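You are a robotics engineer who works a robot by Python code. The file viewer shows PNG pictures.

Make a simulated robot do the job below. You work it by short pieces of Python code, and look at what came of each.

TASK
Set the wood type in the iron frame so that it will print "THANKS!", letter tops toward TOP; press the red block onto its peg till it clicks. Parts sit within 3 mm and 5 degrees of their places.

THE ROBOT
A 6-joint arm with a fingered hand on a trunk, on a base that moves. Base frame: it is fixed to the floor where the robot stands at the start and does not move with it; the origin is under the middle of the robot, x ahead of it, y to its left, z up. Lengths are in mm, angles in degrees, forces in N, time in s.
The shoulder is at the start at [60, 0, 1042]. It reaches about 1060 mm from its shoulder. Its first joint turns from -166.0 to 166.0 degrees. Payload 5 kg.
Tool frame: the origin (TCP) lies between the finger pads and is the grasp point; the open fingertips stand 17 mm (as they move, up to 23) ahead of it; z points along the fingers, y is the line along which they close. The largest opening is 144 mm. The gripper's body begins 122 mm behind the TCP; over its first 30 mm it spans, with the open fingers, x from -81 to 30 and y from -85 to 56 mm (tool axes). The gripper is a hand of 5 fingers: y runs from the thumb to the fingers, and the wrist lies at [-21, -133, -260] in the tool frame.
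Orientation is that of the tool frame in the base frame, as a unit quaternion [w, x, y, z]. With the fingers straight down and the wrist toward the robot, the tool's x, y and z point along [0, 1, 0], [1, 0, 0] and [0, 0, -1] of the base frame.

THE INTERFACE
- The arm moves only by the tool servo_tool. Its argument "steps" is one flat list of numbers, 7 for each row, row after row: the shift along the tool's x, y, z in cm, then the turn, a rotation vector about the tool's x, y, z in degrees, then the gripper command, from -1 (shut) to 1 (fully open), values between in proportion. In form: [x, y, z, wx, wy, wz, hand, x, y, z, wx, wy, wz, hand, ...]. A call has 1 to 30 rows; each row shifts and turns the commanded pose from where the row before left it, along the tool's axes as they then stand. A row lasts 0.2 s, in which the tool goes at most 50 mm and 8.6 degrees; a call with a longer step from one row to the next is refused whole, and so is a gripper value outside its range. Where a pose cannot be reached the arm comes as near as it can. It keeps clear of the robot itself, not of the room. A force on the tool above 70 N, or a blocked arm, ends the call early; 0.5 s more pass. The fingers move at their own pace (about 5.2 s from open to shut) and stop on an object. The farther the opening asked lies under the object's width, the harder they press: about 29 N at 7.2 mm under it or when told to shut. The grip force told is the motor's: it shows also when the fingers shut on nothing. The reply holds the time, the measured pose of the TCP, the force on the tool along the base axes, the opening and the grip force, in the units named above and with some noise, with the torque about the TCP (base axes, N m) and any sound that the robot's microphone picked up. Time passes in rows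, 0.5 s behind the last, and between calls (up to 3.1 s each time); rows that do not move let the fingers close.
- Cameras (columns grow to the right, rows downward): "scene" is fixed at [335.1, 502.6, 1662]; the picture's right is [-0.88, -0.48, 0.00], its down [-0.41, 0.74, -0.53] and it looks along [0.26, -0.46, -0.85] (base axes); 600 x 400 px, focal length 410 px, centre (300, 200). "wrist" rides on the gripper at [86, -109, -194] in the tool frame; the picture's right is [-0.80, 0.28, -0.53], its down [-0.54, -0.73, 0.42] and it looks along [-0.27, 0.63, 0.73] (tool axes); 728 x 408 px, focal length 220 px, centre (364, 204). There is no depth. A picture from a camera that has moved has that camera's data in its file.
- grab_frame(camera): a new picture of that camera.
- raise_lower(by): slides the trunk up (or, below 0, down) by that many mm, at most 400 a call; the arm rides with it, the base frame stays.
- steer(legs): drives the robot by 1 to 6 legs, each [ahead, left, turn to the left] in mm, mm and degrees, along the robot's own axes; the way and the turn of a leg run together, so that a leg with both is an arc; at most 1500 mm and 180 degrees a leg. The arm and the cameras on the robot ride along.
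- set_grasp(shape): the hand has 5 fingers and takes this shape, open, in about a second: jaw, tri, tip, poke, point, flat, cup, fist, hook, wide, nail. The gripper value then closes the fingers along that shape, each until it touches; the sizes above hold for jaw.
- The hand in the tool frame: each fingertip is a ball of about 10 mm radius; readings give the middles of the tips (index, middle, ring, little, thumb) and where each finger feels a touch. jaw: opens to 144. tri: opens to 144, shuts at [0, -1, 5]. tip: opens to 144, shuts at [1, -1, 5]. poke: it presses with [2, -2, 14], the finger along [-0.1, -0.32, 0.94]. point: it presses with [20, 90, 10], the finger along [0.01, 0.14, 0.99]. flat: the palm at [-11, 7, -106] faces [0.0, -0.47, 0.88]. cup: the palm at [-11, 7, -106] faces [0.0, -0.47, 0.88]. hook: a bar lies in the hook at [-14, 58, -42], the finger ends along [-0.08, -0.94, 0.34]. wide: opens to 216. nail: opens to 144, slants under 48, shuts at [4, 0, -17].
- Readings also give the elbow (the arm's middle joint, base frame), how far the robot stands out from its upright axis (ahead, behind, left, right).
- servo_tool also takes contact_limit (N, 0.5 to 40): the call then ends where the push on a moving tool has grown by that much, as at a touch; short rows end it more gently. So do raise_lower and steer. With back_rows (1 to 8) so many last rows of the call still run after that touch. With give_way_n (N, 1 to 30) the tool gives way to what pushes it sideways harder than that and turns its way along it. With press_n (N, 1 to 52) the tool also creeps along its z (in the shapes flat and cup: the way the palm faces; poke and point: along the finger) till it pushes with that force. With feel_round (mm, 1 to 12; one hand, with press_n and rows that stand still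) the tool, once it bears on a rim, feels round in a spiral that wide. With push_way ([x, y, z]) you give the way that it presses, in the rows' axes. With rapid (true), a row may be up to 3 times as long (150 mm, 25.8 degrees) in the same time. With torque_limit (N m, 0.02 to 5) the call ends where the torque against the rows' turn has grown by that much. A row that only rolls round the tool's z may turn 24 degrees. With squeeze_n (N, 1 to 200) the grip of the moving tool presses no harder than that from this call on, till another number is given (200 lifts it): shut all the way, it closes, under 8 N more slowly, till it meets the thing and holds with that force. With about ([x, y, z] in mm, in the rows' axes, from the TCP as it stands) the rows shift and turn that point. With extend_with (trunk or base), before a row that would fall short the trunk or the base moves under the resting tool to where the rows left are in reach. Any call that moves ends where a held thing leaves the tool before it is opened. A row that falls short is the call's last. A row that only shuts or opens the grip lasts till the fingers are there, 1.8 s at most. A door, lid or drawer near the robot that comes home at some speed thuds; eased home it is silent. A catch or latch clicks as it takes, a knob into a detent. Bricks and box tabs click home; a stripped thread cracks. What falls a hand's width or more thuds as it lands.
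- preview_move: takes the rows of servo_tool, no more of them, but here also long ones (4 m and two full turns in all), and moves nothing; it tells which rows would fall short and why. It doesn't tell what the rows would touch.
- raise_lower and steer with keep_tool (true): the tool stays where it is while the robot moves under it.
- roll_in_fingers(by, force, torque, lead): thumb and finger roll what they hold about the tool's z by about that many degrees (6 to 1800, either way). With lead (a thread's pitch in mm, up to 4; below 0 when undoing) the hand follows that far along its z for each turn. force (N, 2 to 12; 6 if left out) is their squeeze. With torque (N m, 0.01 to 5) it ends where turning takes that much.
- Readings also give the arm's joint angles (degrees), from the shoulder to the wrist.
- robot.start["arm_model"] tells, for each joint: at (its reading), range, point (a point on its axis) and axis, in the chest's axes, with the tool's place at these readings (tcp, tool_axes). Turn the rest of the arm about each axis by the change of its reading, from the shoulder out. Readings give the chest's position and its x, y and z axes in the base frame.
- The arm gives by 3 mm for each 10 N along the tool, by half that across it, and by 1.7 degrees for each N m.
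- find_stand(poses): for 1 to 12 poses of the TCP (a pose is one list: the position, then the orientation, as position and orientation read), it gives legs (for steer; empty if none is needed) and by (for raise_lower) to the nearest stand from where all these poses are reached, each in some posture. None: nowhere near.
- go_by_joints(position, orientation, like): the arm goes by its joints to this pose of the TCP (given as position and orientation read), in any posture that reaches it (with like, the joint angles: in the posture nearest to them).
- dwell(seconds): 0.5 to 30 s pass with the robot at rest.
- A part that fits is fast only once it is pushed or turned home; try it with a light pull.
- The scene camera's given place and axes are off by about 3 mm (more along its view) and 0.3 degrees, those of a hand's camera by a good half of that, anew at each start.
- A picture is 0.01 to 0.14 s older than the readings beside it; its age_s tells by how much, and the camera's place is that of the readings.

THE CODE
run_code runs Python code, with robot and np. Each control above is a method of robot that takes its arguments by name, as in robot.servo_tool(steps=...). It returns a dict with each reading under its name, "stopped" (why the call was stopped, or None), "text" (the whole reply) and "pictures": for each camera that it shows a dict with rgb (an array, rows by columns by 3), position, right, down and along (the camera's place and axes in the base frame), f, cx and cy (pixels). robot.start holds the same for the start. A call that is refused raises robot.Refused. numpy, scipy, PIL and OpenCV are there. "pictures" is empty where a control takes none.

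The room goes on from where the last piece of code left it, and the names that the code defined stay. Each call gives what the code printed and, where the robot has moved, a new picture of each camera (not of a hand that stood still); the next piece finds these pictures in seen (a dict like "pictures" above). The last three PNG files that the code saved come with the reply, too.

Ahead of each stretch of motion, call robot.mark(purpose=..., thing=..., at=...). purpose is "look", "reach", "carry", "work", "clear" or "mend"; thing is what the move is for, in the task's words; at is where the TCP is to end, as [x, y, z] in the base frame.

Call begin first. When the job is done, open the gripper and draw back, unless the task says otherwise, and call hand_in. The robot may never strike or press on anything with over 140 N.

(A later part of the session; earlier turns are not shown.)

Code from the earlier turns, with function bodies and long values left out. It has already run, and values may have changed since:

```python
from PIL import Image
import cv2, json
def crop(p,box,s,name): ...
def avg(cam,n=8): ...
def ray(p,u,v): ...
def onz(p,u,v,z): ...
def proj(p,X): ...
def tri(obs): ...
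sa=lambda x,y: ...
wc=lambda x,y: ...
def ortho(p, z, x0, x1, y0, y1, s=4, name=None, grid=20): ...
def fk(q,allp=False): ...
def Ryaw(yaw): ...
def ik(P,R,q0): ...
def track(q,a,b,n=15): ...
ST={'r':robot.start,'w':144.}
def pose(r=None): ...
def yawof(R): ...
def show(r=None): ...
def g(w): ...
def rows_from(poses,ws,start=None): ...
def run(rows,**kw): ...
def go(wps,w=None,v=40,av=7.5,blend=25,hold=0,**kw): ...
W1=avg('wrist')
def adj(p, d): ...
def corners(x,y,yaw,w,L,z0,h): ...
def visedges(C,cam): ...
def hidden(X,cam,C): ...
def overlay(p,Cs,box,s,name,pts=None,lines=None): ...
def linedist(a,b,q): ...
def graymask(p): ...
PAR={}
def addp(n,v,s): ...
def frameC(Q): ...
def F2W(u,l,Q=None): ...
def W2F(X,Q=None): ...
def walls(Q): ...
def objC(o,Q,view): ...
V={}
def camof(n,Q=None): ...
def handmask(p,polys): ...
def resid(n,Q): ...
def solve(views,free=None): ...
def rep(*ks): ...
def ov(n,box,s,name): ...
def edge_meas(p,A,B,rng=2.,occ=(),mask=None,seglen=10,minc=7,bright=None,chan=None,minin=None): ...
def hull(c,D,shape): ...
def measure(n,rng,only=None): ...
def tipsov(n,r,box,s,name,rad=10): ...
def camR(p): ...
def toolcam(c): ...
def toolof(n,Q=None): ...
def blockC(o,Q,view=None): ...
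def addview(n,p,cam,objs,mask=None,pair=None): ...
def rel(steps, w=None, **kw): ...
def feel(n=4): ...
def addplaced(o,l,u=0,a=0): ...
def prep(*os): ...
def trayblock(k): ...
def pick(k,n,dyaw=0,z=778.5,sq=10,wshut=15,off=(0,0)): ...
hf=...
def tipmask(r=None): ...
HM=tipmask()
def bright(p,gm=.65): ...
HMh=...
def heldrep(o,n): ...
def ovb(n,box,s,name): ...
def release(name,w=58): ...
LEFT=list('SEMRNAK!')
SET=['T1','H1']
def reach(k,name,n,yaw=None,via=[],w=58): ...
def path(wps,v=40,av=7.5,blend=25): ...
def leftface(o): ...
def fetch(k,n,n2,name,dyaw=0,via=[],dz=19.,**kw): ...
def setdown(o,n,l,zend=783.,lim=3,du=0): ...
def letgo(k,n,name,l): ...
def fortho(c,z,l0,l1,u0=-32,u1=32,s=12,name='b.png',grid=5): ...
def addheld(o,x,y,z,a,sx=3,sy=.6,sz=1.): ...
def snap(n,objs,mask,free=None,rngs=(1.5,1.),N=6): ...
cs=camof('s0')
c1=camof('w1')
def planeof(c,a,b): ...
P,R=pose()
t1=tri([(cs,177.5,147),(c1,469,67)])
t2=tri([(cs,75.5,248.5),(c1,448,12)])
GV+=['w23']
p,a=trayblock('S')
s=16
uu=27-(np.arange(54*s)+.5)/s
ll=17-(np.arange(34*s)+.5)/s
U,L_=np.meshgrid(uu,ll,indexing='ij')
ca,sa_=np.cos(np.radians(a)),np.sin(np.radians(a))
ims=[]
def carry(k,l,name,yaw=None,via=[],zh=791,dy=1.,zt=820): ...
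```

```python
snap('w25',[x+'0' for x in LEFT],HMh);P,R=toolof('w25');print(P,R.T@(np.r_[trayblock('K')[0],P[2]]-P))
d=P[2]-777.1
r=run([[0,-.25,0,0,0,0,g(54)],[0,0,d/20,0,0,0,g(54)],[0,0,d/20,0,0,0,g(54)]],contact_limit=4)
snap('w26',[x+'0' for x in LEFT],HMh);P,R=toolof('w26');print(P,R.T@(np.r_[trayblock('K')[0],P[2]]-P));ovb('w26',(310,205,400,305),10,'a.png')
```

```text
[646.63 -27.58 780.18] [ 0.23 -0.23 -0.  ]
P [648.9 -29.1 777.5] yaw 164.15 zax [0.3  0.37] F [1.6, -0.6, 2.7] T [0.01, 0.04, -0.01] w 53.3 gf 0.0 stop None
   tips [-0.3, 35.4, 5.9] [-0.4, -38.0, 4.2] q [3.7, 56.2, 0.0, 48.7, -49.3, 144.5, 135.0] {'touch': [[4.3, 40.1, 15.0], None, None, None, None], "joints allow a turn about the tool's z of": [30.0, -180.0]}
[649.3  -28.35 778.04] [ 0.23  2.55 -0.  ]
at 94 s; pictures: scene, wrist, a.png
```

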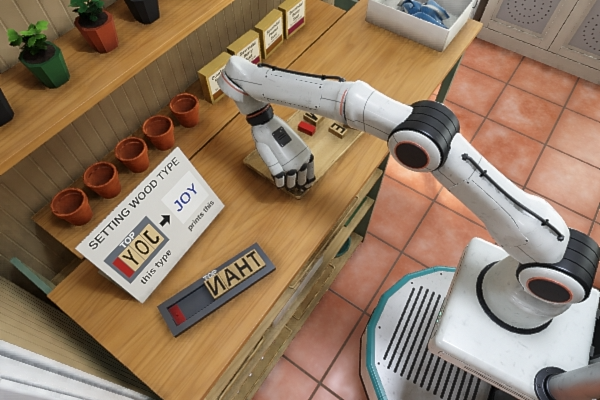

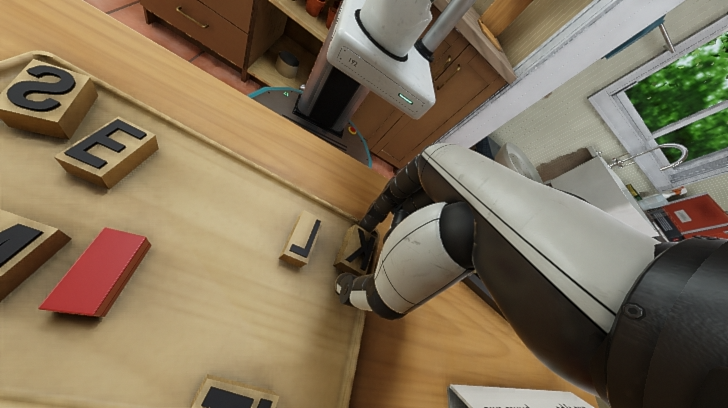

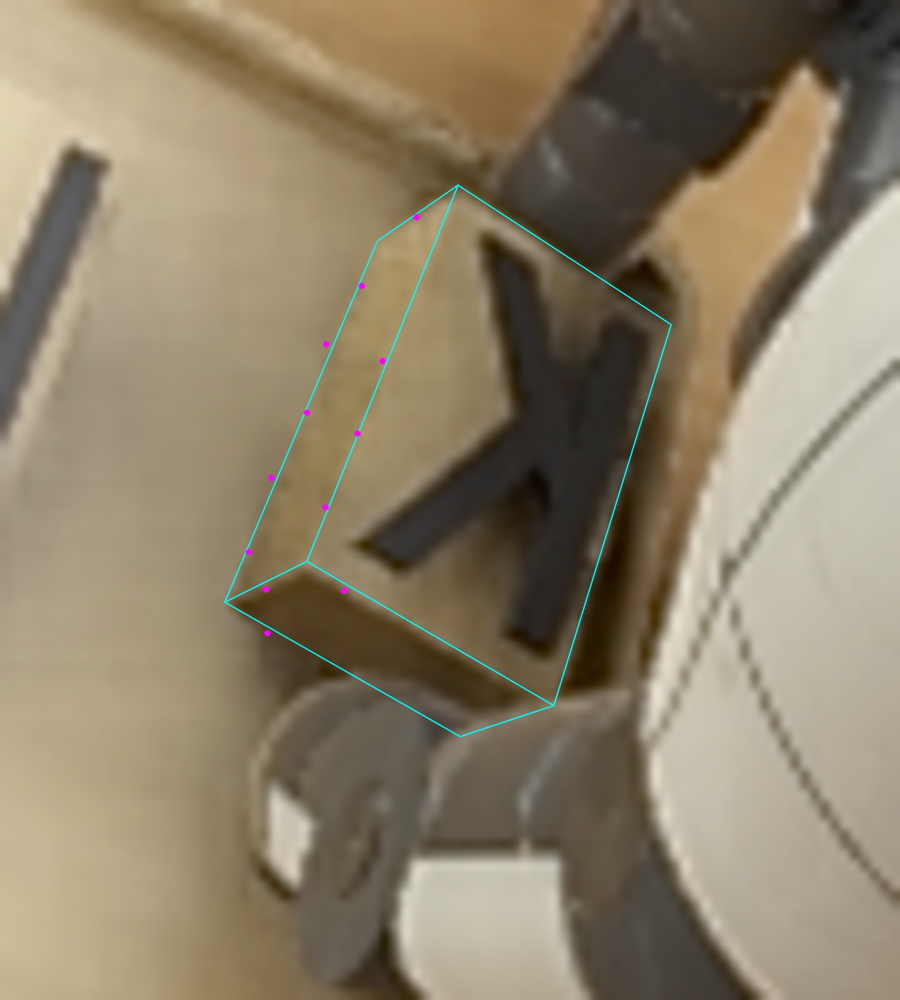

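```python
ST['w']=30;r=run([[0,0,0,0,0,0,g(30)]]*2,squeeze_n=5)
def fetch2(k,n,n2,name,via=[],l=None,**kw):
    if k in LEFT: LEFT.remove(k)
    o=k+'h'
    W=snap(n+'g',[x+'0' for x in LEFT],HMh|handmask(W1,[[(330,268),(352,220),(385,238),(372,282)]]),N=3);zg=toolof(n+'g')[0][2];print('grasp z',zg)
    crop(bright(W),(310,205,400,305),10,'b.png')
    if zg>PAR['z0']+20.2: return False
    r=carry(k,leftface(SET[-1])+PAR[k+'w']/2 if l is None else l,name,via=via,dy=.4,**kw)
    if r['stopped']: return False
    t=r['touch'];addheld(o,0,(t[0][1]+t[4][1])/2,zg-PAR['z0']-PAR['h']/2,0,sx=1.5,sy=.45,sz=.5)
    snap(n2,[o]+SET+['Fo','Fi'],HMh,hf(o),(2,1.5,1))
    rep(o);heldrep(o,n2);ovb(n2,(310,205,400,305),10,'a.png');return True
t=r.get('touch')
if t and t[0] and t[4] and t[0][1]<27.5: print(fetch2('K','w23','w24','wood type K',via=[[632,130,815,-110]],zt=815))
```

```text
P [647.8 -28.3 775.6] yaw 164.31 zax [0.2 0.3] F [-0.1, -0.6, -0.2] T [0.05, 0.0, 0.01] w 45.8 gf 5.2 stop None
   tips [0.6, 31.3, 4.5] [-0.2, -34.1, 4.5] q [3.6, 56.0, 0.0, 49.1, -48.8, 143.8, 135.6] {'mean force': [0.23, -0.22, 0.55], 'touch': [[0.3, 24.0, 5.1], None, None, None, [-0.3, -24.2, 4.6]], "joints allow a turn about the tool's z of": [30.0, -180.0]}
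grasp z 776.7445247917846
P [674.1 339.  791.8] yaw -24.59 zax [-0.17 -0.38] F [0.1, -0.3, -1.1] T [0.02, 0.01, -0.04] w 42.8 gf 5.7 stop None
   tips [-0.1, 31.3, 6.4] [1.2, -32.6, 4.6] q [-37.9, 34.4, 0.0, 83.9, -59.3, 60.4, 70.8] {'touch': [[-0.1, 23.9, 5.9], None, None, None, [1.5, -23.9, 3.6]], "joints allow a turn about the tool's z of": [60.0, -40.0]}
Khx=0.33(0.19)  Khy=-0.16(0.28)  Khz=9.78(0.45)  Kha=-0.16(0.42)  Khrx=0.34(0.70)  Khry=0.19(0.92)
[[ 25.77  55.96 772.08]
 [ 25.54  24.79 772.12]
 [-22.63  25.15 772.27]
 [-22.4   56.32 772.23]]
bottom centre [  1.57  40.56 772.18] yaw -0.43 tool [674.17 339.77 791.43]
True
at 103 s; pictures: scene, wrist, b.png, a.png
```

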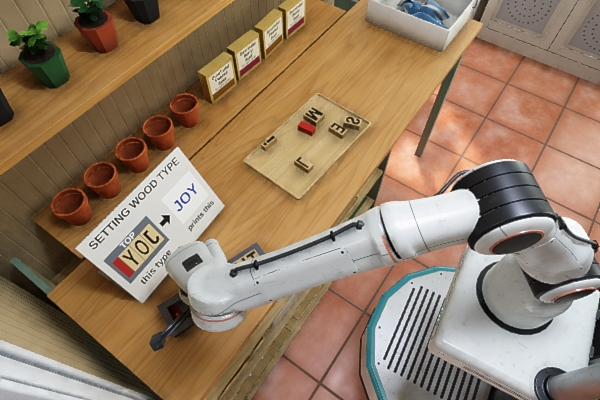

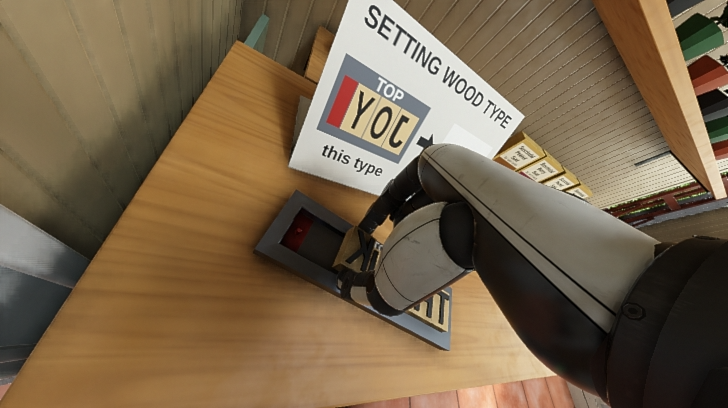

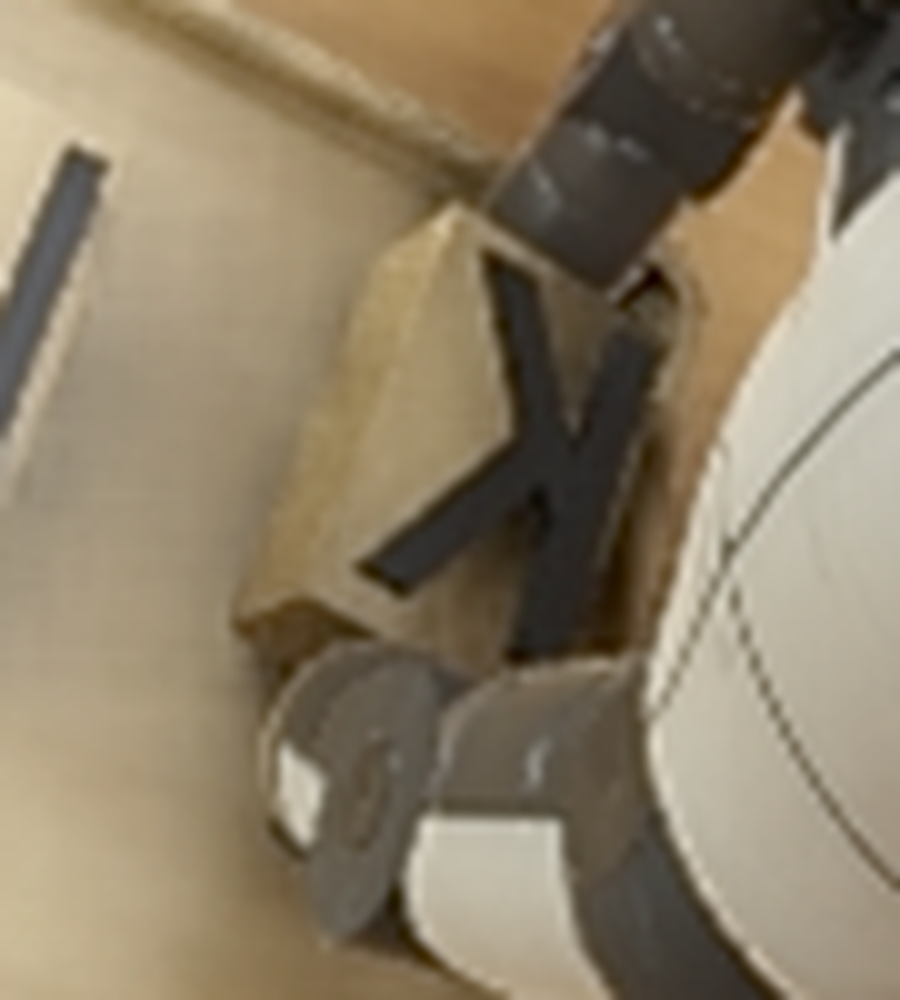

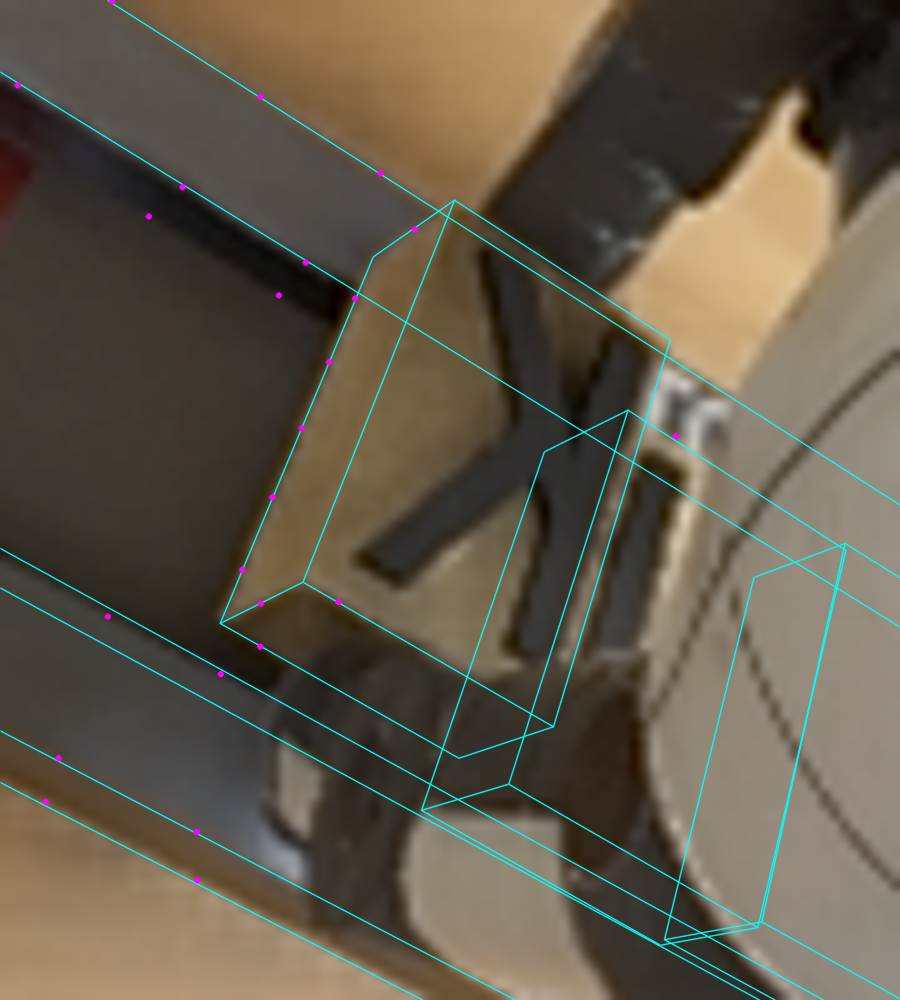

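```python
setdown('Kh','w27',leftface('N1')+PAR['Kw']/2-1.3,zend=783.8,du=.5)
```

```text
[[ 25.77  55.96 772.12]
 [ 25.54  24.79 772.16]
 [-22.63  25.15 772.29]
 [-22.4   56.31 772.25]]
bottom centre [  1.57  40.55 772.21] yaw -0.42 tool [674.16 339.77 791.46]
P [669.9 334.7 783.2] yaw -24.08 zax [ 0.03 -0.25] F [0.3, 1.2, 2.3] T [-0.01, -0.06, 0.03] w 42.5 gf 5.0 stop None
   tips [-0.1, 31.3, 6.4] [0.8, -32.9, 3.5] q [-37.7, 33.7, 0.0, 86.0, -59.6, 58.5, 72.1] {'mean force': [0.41, 1.3, 1.76], 'touch': [[0.8, 26.7, 8.9], None, None, None, [0.1, -23.9, 3.7]], "joints allow a turn about the tool's z of": [70.0, -40.0]}
Khx=0.01(0.21)  Khy=0.07(0.34)  Khz=9.59(0.47)  Kha=0.90(0.44)  Khrx=0.09(0.74)  Khry=0.48(1.55)
[[ 24.29  49.79 765.66]
 [ 24.92  18.63 765.57]
 [-23.25  17.66 765.5 ]
 [-23.88  48.82 765.59]]
bottom centre [  0.52  33.73 765.58] yaw 1.16 tool [670.25 334.36 784.65]
at 104 s; pictures: scene, wrist, a.png, b.png
```

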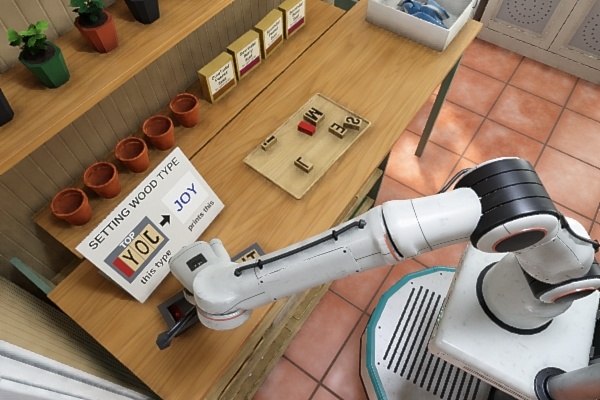

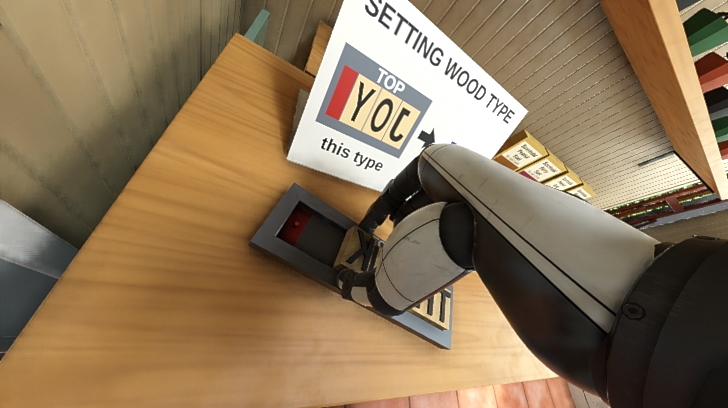

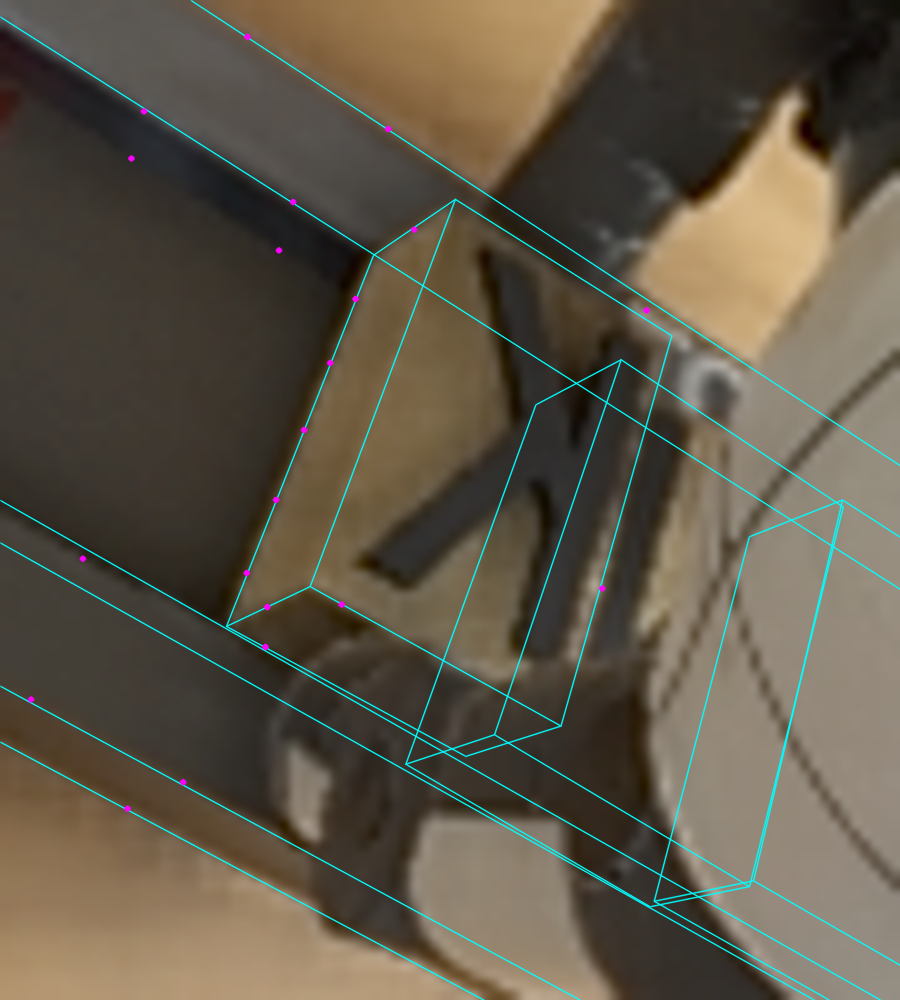

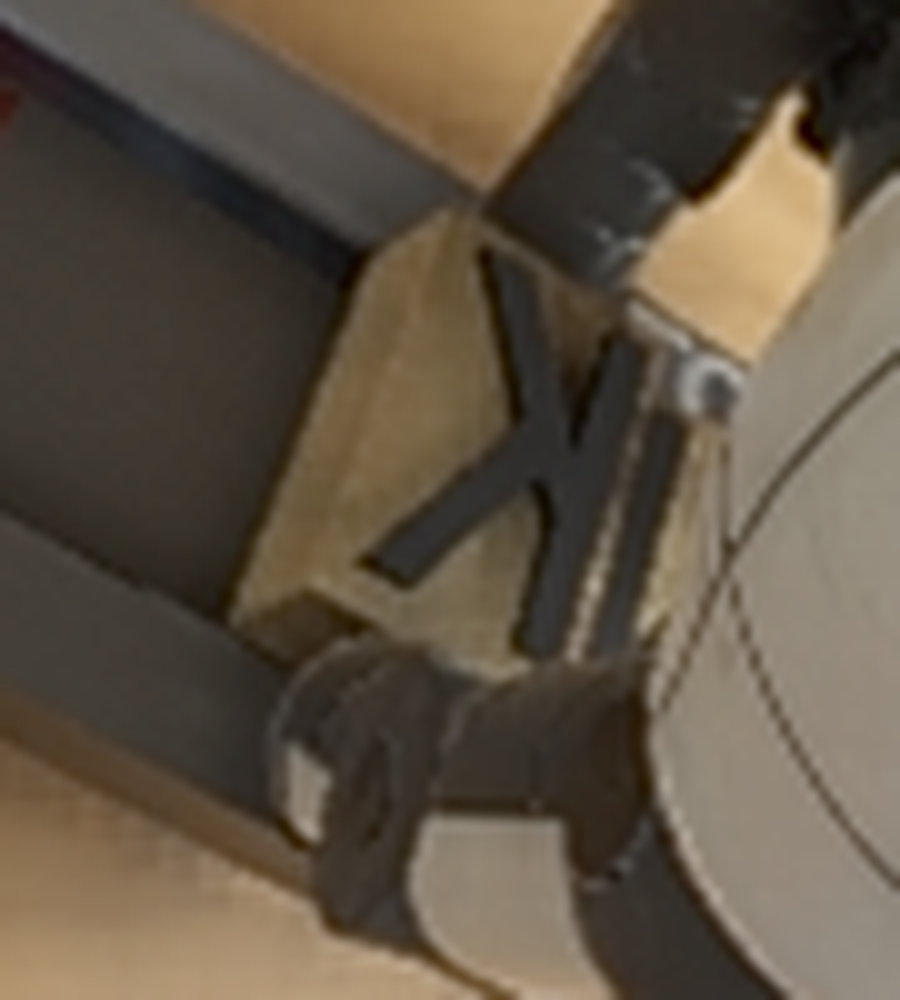

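```python
def release(name,w=58,fix=None):
    P,R=pose();robot.mark(purpose='clear',thing=name,at=[round(P[0],1),round(P[1],1),802])
    return rel(([fix,(0,0,0,0)] if fix else [])+[(0,0,0,0,w),(0,0,0,0),(0,0,7,0),(0,0,12,0)])
def letgo(k,n,name,l,fix=None):
    r=release(name,fix=fix);o=k+'1';fr=addplaced(o,l);SET.append(o)
    W=snap(n,SET+['Fo','Fi'],HM,fr+[SET[-2]+c for c in 'xya']);prep(*SET)
    ovb(n,(305,205,405,305),9,'a.png');crop(bright(W),(305,205,405,305),9,'b.png')
letgo('K','w28','wood type K',34.3,fix=(-.3,0,.3,-.6))
```

```text
P [668.6 334.2 802.6] yaw -24.59 zax [ 0.09 -0.35] F [-0.1, 0.3, 0.6] T [0.0, 0.01, -0.01] w 57.8 gf 0.1 stop None
   tips [0.3, 38.8, 6.6] [0.2, -40.2, 4.3] q [-37.7, 32.6, 0.0, 85.1, -59.2, 60.7, 70.0] {"joints allow a turn about the tool's z of": [60.0, -40.0]}
T1 u 0.09 l -100.10 [-114.88 -85.33] a 0.15
H1 u 0.22 l -69.19 [-85.73 -52.65] a 0.57
A1 u 0.76 l -34.25 [-52.84 -15.67] a -0.04
N1 u 0.40 l 1.09 [-16.51 18.69] a -0.02
K1 u -0.28 l 34.01 [18.43 49.60] a -0.62
at 107 s; pictures: scene, wrist, a.png, b.png
```

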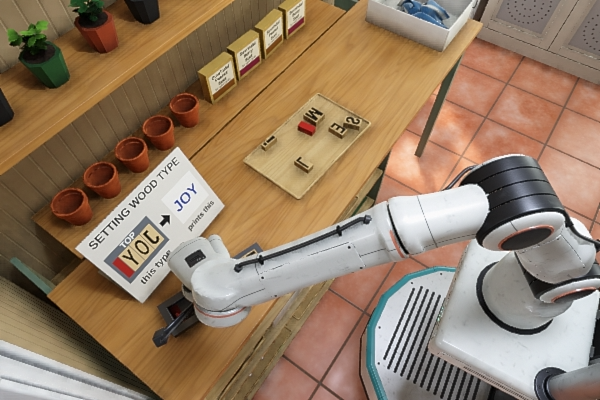

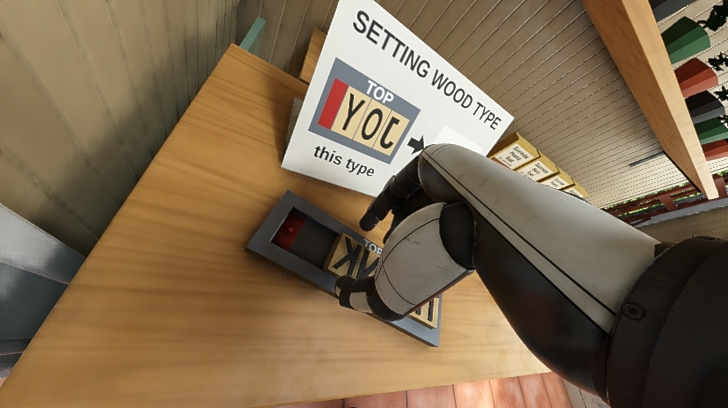

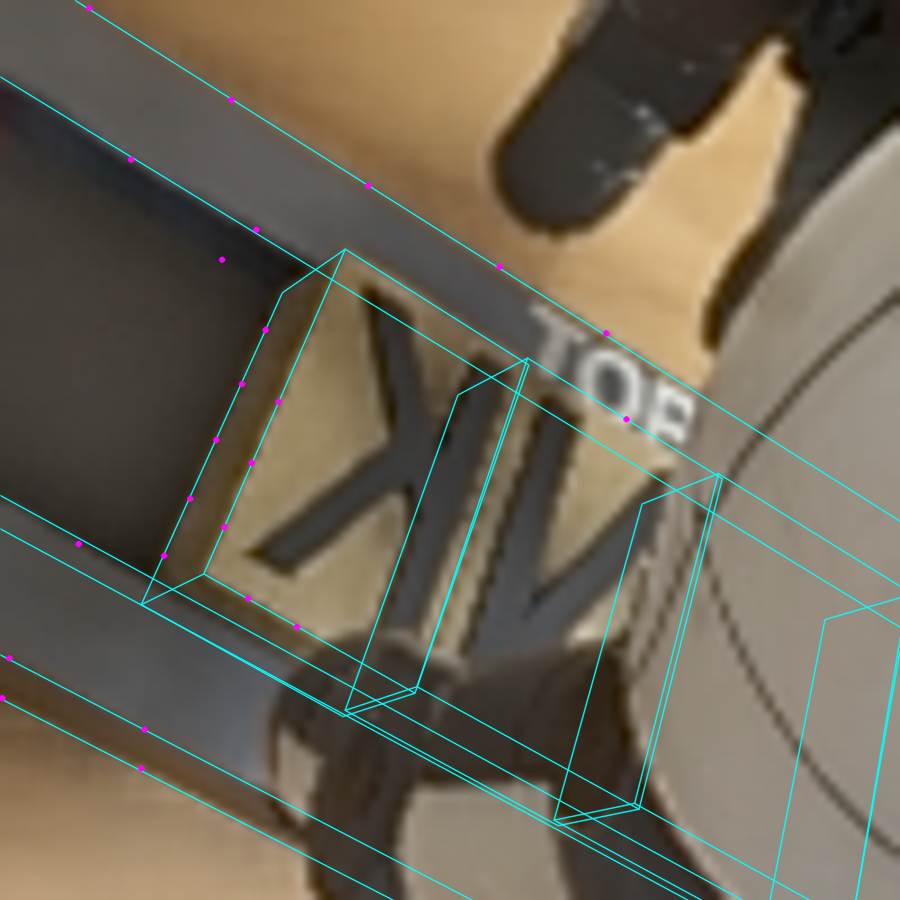

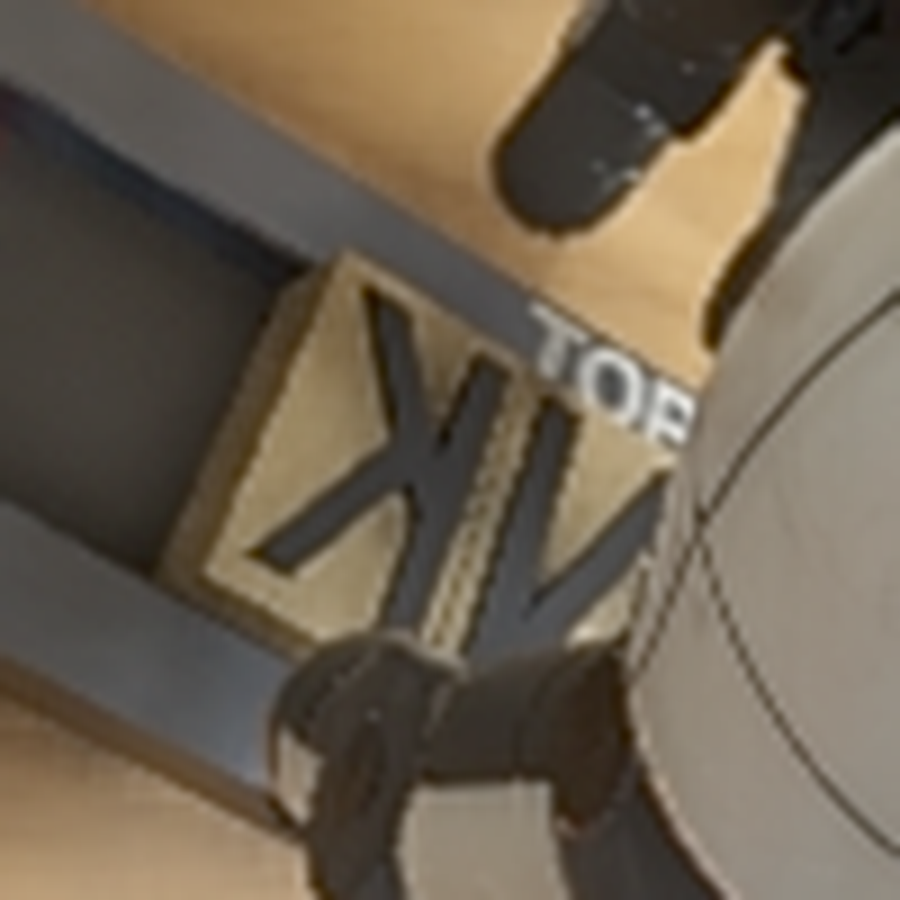

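```python
ST['ep']=2
for k in 'xya': addp('ep2'+k,PAR['ep1'+k],2 if k!='a' else .5)
W29=reach('S','wood type S','w29',w=55)
S29=avg('scene');addview('s29',S29,'scene',['!0','R0']+SET+['Fo','Fi'])
for rng in (1.5,1):
    measure('w29',rng);measure('s29',rng);solve(['w29','s29'],['w29_%d'%i for i in range(6)]+['ep2x','ep2y','ep2a'])
rep('ep');print(trayblock('S'),toolof('w29')[0]);ovb('w29',(250,170,450,370),5,'a.png');crop(S29,(150,235,285,345),8,'c.png')
ortho(bright(camof('w3')),761.3,540,630,-335,-250,9,'b.png',10);
```

```text
P [ 595.2 -286.9  803.9] yaw 10.30 zax [-0.25  0.06] F [0.5, -0.1, -0.2] T [-0.01, -0.03, 0.0] w 54.8 gf 0.0 stop None
   tips [0.1, 37.5, 5.7] [-0.2, -39.0, 4.6] q [39.2, 20.8, 0.0, 102.8, 33.4, 46.4, -93.2] {"joints allow a turn about the tool's z of": [20.0, -80.0]}
(array([ 597.53, -289.09]), np.float64(10.405487696867276)) [ 595.79 -286.93  803.75] 63 [ 0.43 -0.86  0.24  0.08  0.08  0.06]
ep1x=1.20(0.36)  ep1y=4.15(0.34)  ep1a=0.15(0.06)  ep2x=0.33(0.57)  ep2y=3.93(0.57)  ep2a=0.21(0.12)
(array([ 596.78, -289.4 ]), np.float64(10.469981914775166)) [ 595.11 -287.19  803.75]
at 111 s; pictures: scene, wrist, a.png, c.png, b.png
```

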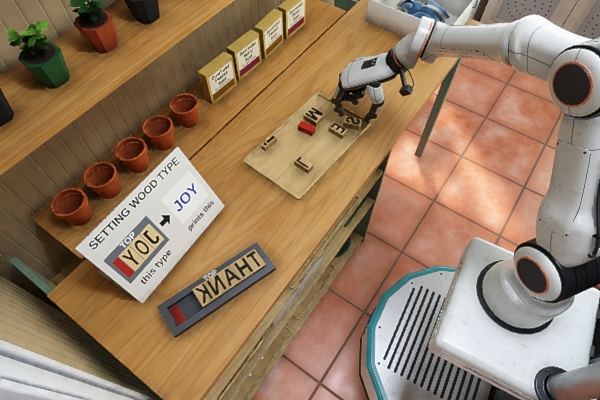

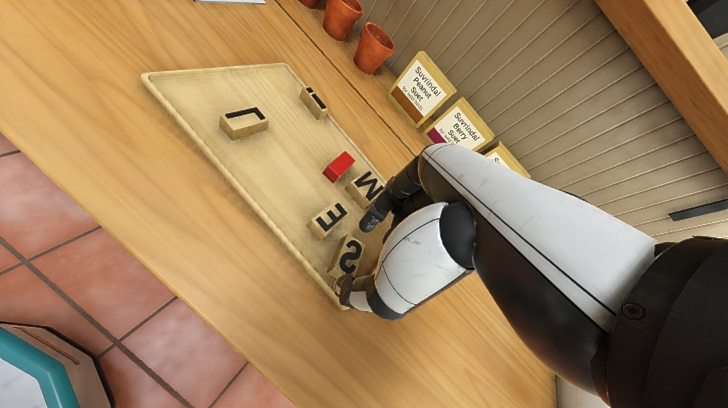

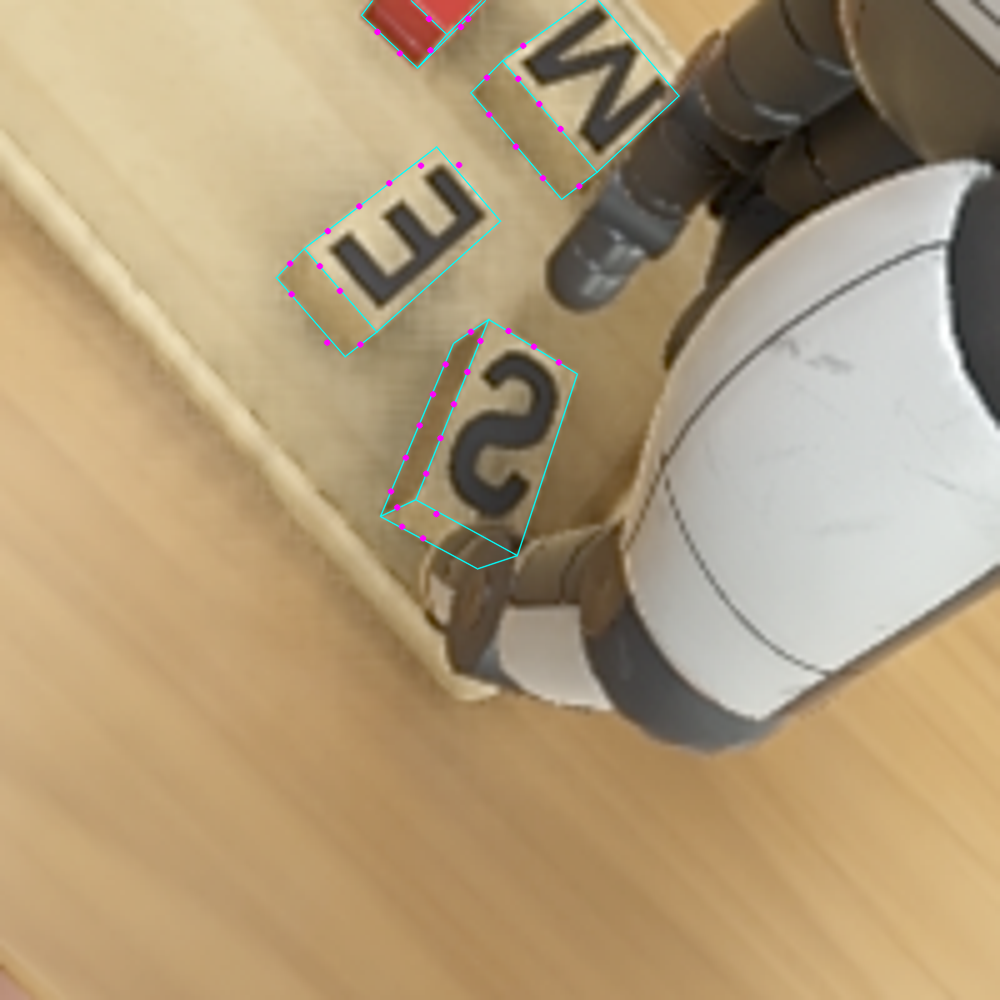

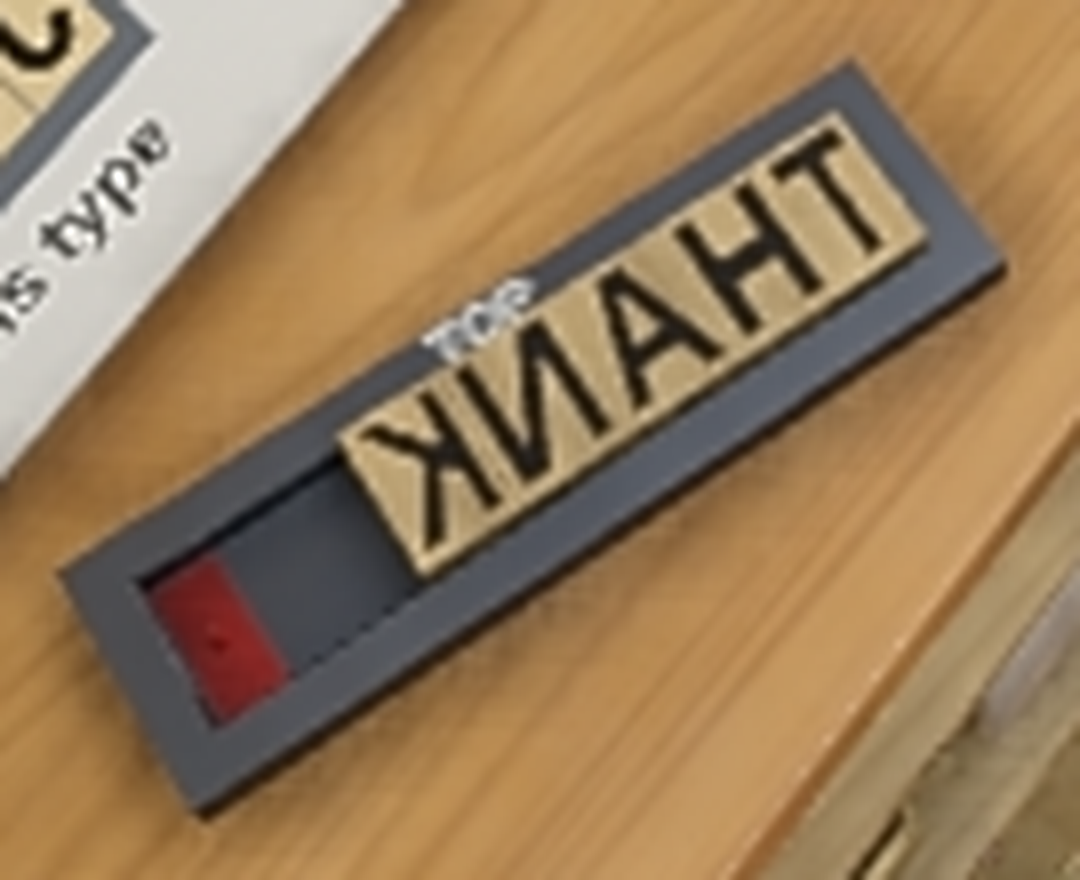

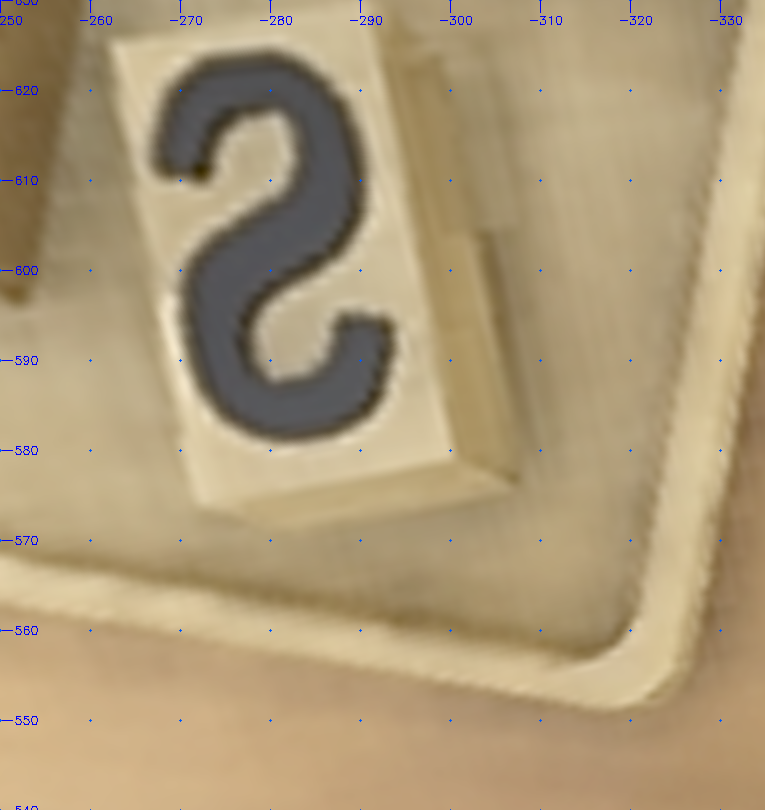

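```python
P,R=toolof('w29');p,a=trayblock('S');Rt=Ryaw(a);u=Rt[:2,1]
ps=[(np.r_[p+o*u,z],Rt) for o,z in [(.5,799),(.5,794),(.5,789),(.5,784),(1.5,780.5),(6,780.2),(10.5,780),(11,778),(11,776.6)]]
r=run(rows_from(ps,[55]*len(ps),(P,R)),contact_limit=4)
if not r['stopped']:
    ST['w']=30;r=run([[0,0,0,0,0,0,g(30)]]*2,squeeze_n=5)
W=avg('wrist',3);crop(bright(W),(310,205,400,305),10,'b.png')
```

```text
P [ 608.6 -288.3  774.3] yaw 10.30 zax [-0.34  0.13] F [-0.1, 0.0, 0.5] T [0.01, 0.02, -0.03] w 54.8 gf 0.0 stop None
   tips [0.1, 37.5, 5.7] [-0.2, -39.0, 4.6] q [38.4, 24.8, 0.0, 101.6, 36.5, 43.7, -94.7] {"joints allow a turn about the tool's z of": [20.0, -80.0]}
P [ 608.6 -288.3  774.5] yaw 10.30 zax [-0.25  0.06] F [-0.4, -0.3, 0.0] T [0.04, 0.02, 0.02] w 41.8 gf 5.2 stop None
   tips [-0.1, 32.0, 6.1] [0.3, -32.7, 3.7] q [38.4, 24.7, 0.0, 101.7, 36.6, 43.6, -94.8] {'mean force': [0.09, -0.12, 0.35], 'touch': [[0.0, 23.6, 5.9], None, None, None, [0.4, -24.5, 3.8]], "joints allow a turn about the tool's z of": [20.0, -80.0]}
at 115 s; pictures: scene, wrist, b.png
```

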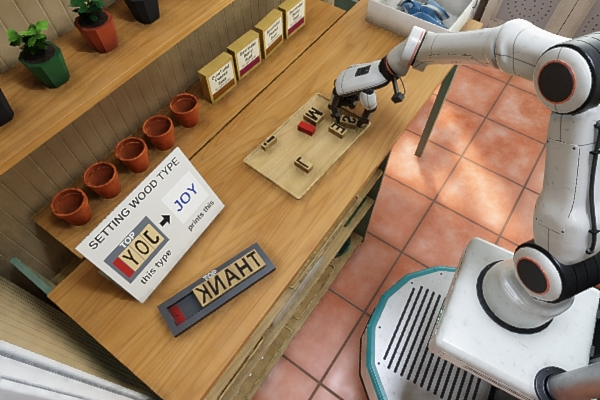

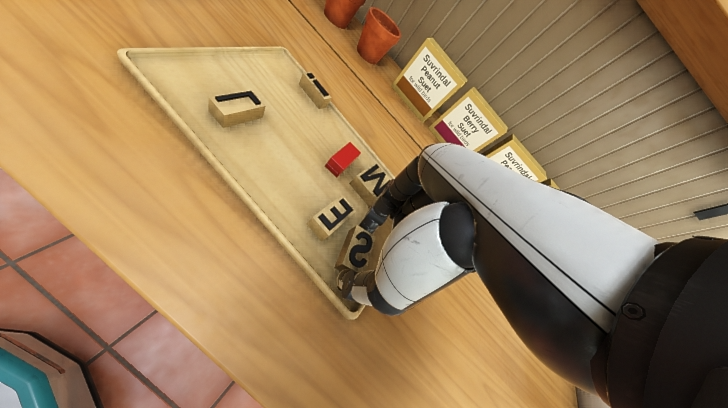

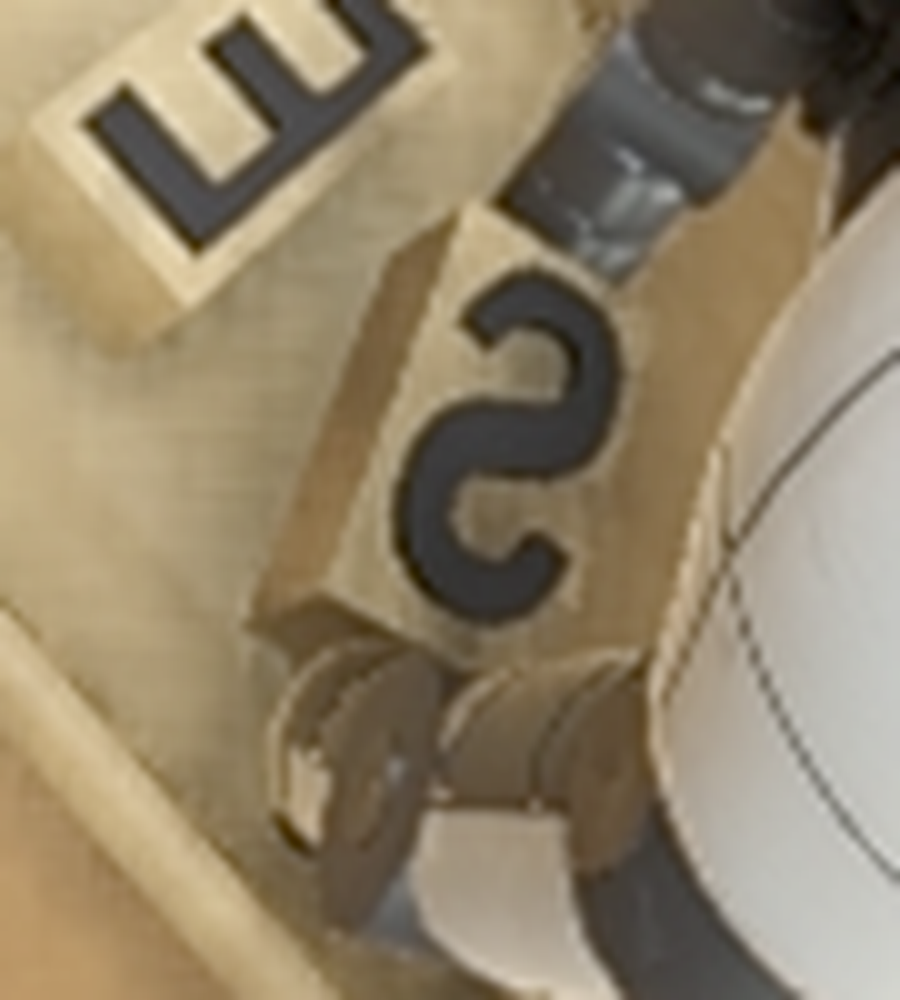

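```python
print(fetch2('S','w29','w30','wood type S'))
```

```text
grasp z 774.4980469761572
P [682.2 367.  792.8] yaw -24.34 zax [0.25 0.03] F [-0.7, 0.8, -0.4] T [0.0, -0.02, -0.01] w 41.3 gf 5.4 stop None
   tips [0.3, 30.8, 5.7] [0.3, -32.7, 3.7] q [-39.3, 37.7, 0.0, 78.5, -59.3, 62.8, 69.6] {'touch': [[0.0, 24.1, 6.7], None, None, None, [0.8, -24.0, 4.5]], "joints allow a turn about the tool's z of": [50.0, -40.0]}
Shx=1.18(0.20)  Shy=-0.38(0.27)  Shz=7.74(0.45)  Sha=1.24(0.45)  Shrx=-0.16(0.93)  Shry=-0.10(0.91)
[[ 22.17  82.42 775.64]
 [ 22.75  55.22 775.65]
 [-25.41  54.19 775.22]
 [-25.99  81.39 775.21]]
bottom centre [ -1.62  68.31 775.43] yaw 1.23 tool [682.48 365.47 792.65]
True
at 123 s; pictures: scene, wrist, b.png, a.png
```

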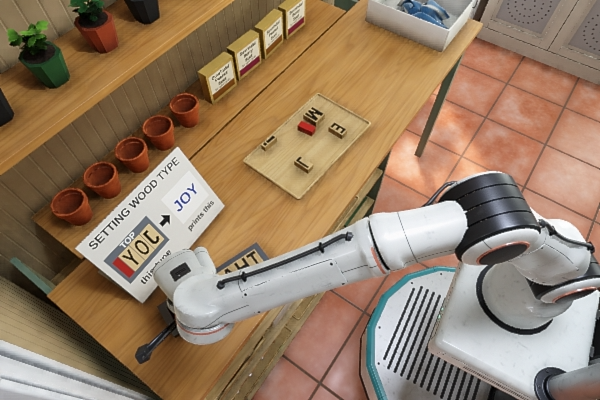

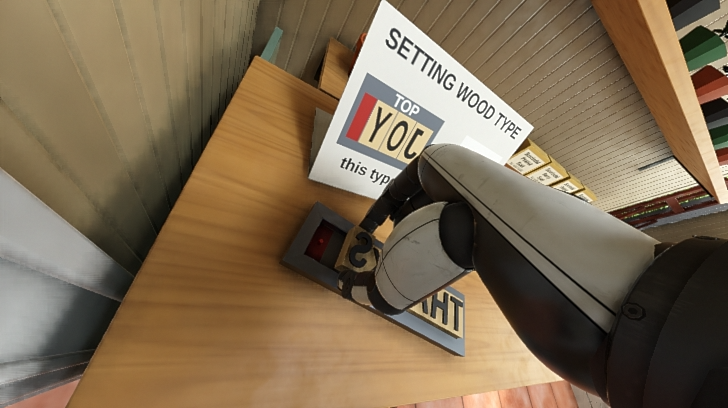

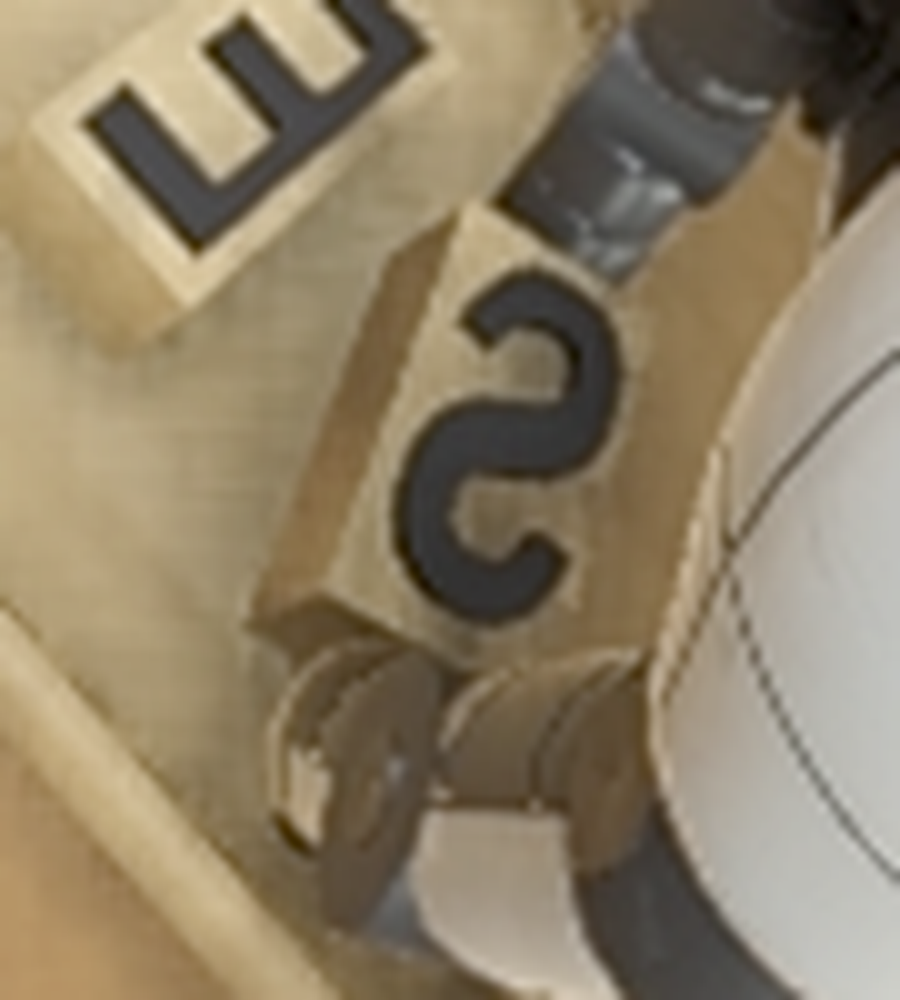

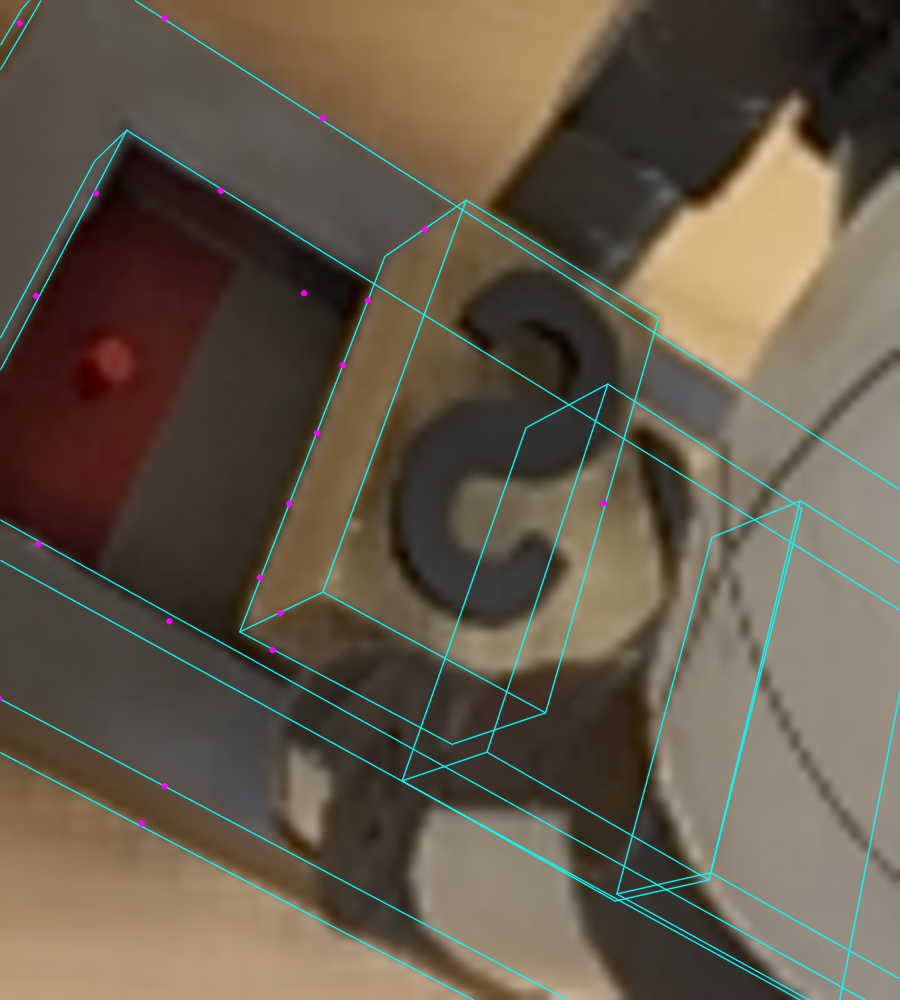

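```python
setdown('Sh','w31',leftface('K1')+PAR['Sw']/2-.5,zend=783.8,du=.4)
```

```text
[[ 22.17  82.43 775.63]
 [ 22.75  55.23 775.64]
 [-25.41  54.19 775.22]
 [-25.99  81.39 775.21]]
bottom centre [ -1.62  68.31 775.43] yaw 1.23 tool [682.47 365.47 792.64]
P [681.3 361.  784.1] yaw -25.48 zax [ 0.22 -0.13] F [0.2, -0.7, 0.4] T [0.0, 0.0, -0.01] w 41.3 gf 4.8 stop None
   tips [0.3, 30.8, 5.7] [0.3, -32.7, 3.7] q [-39.1, 37.9, 0.0, 79.3, -59.7, 62.4, 71.2] {'mean force': [-0.17, 0.17, 0.7], 'touch': [[0.4, 23.8, 5.7], None, None, None, [1.0, -24.5, 5.0]], "joints allow a turn about the tool's z of": [50.0, -40.0]}
Shx=1.12(0.21)  Shy=-0.45(0.30)  Shz=7.73(0.46)  Sha=1.18(0.43)  Shrx=-0.12(0.91)  Shry=0.27(1.41)
[[ 23.88  76.67 767.49]
 [ 23.97  49.47 767.4 ]
 [-24.2   49.3  766.99]
 [-24.29  76.51 767.09]]
bottom centre [ -0.16  62.99 767.24] yaw 0.19 tool [681.66 360.04 784.45]
at 125 s; pictures: scene, wrist, a.png, b.png
```

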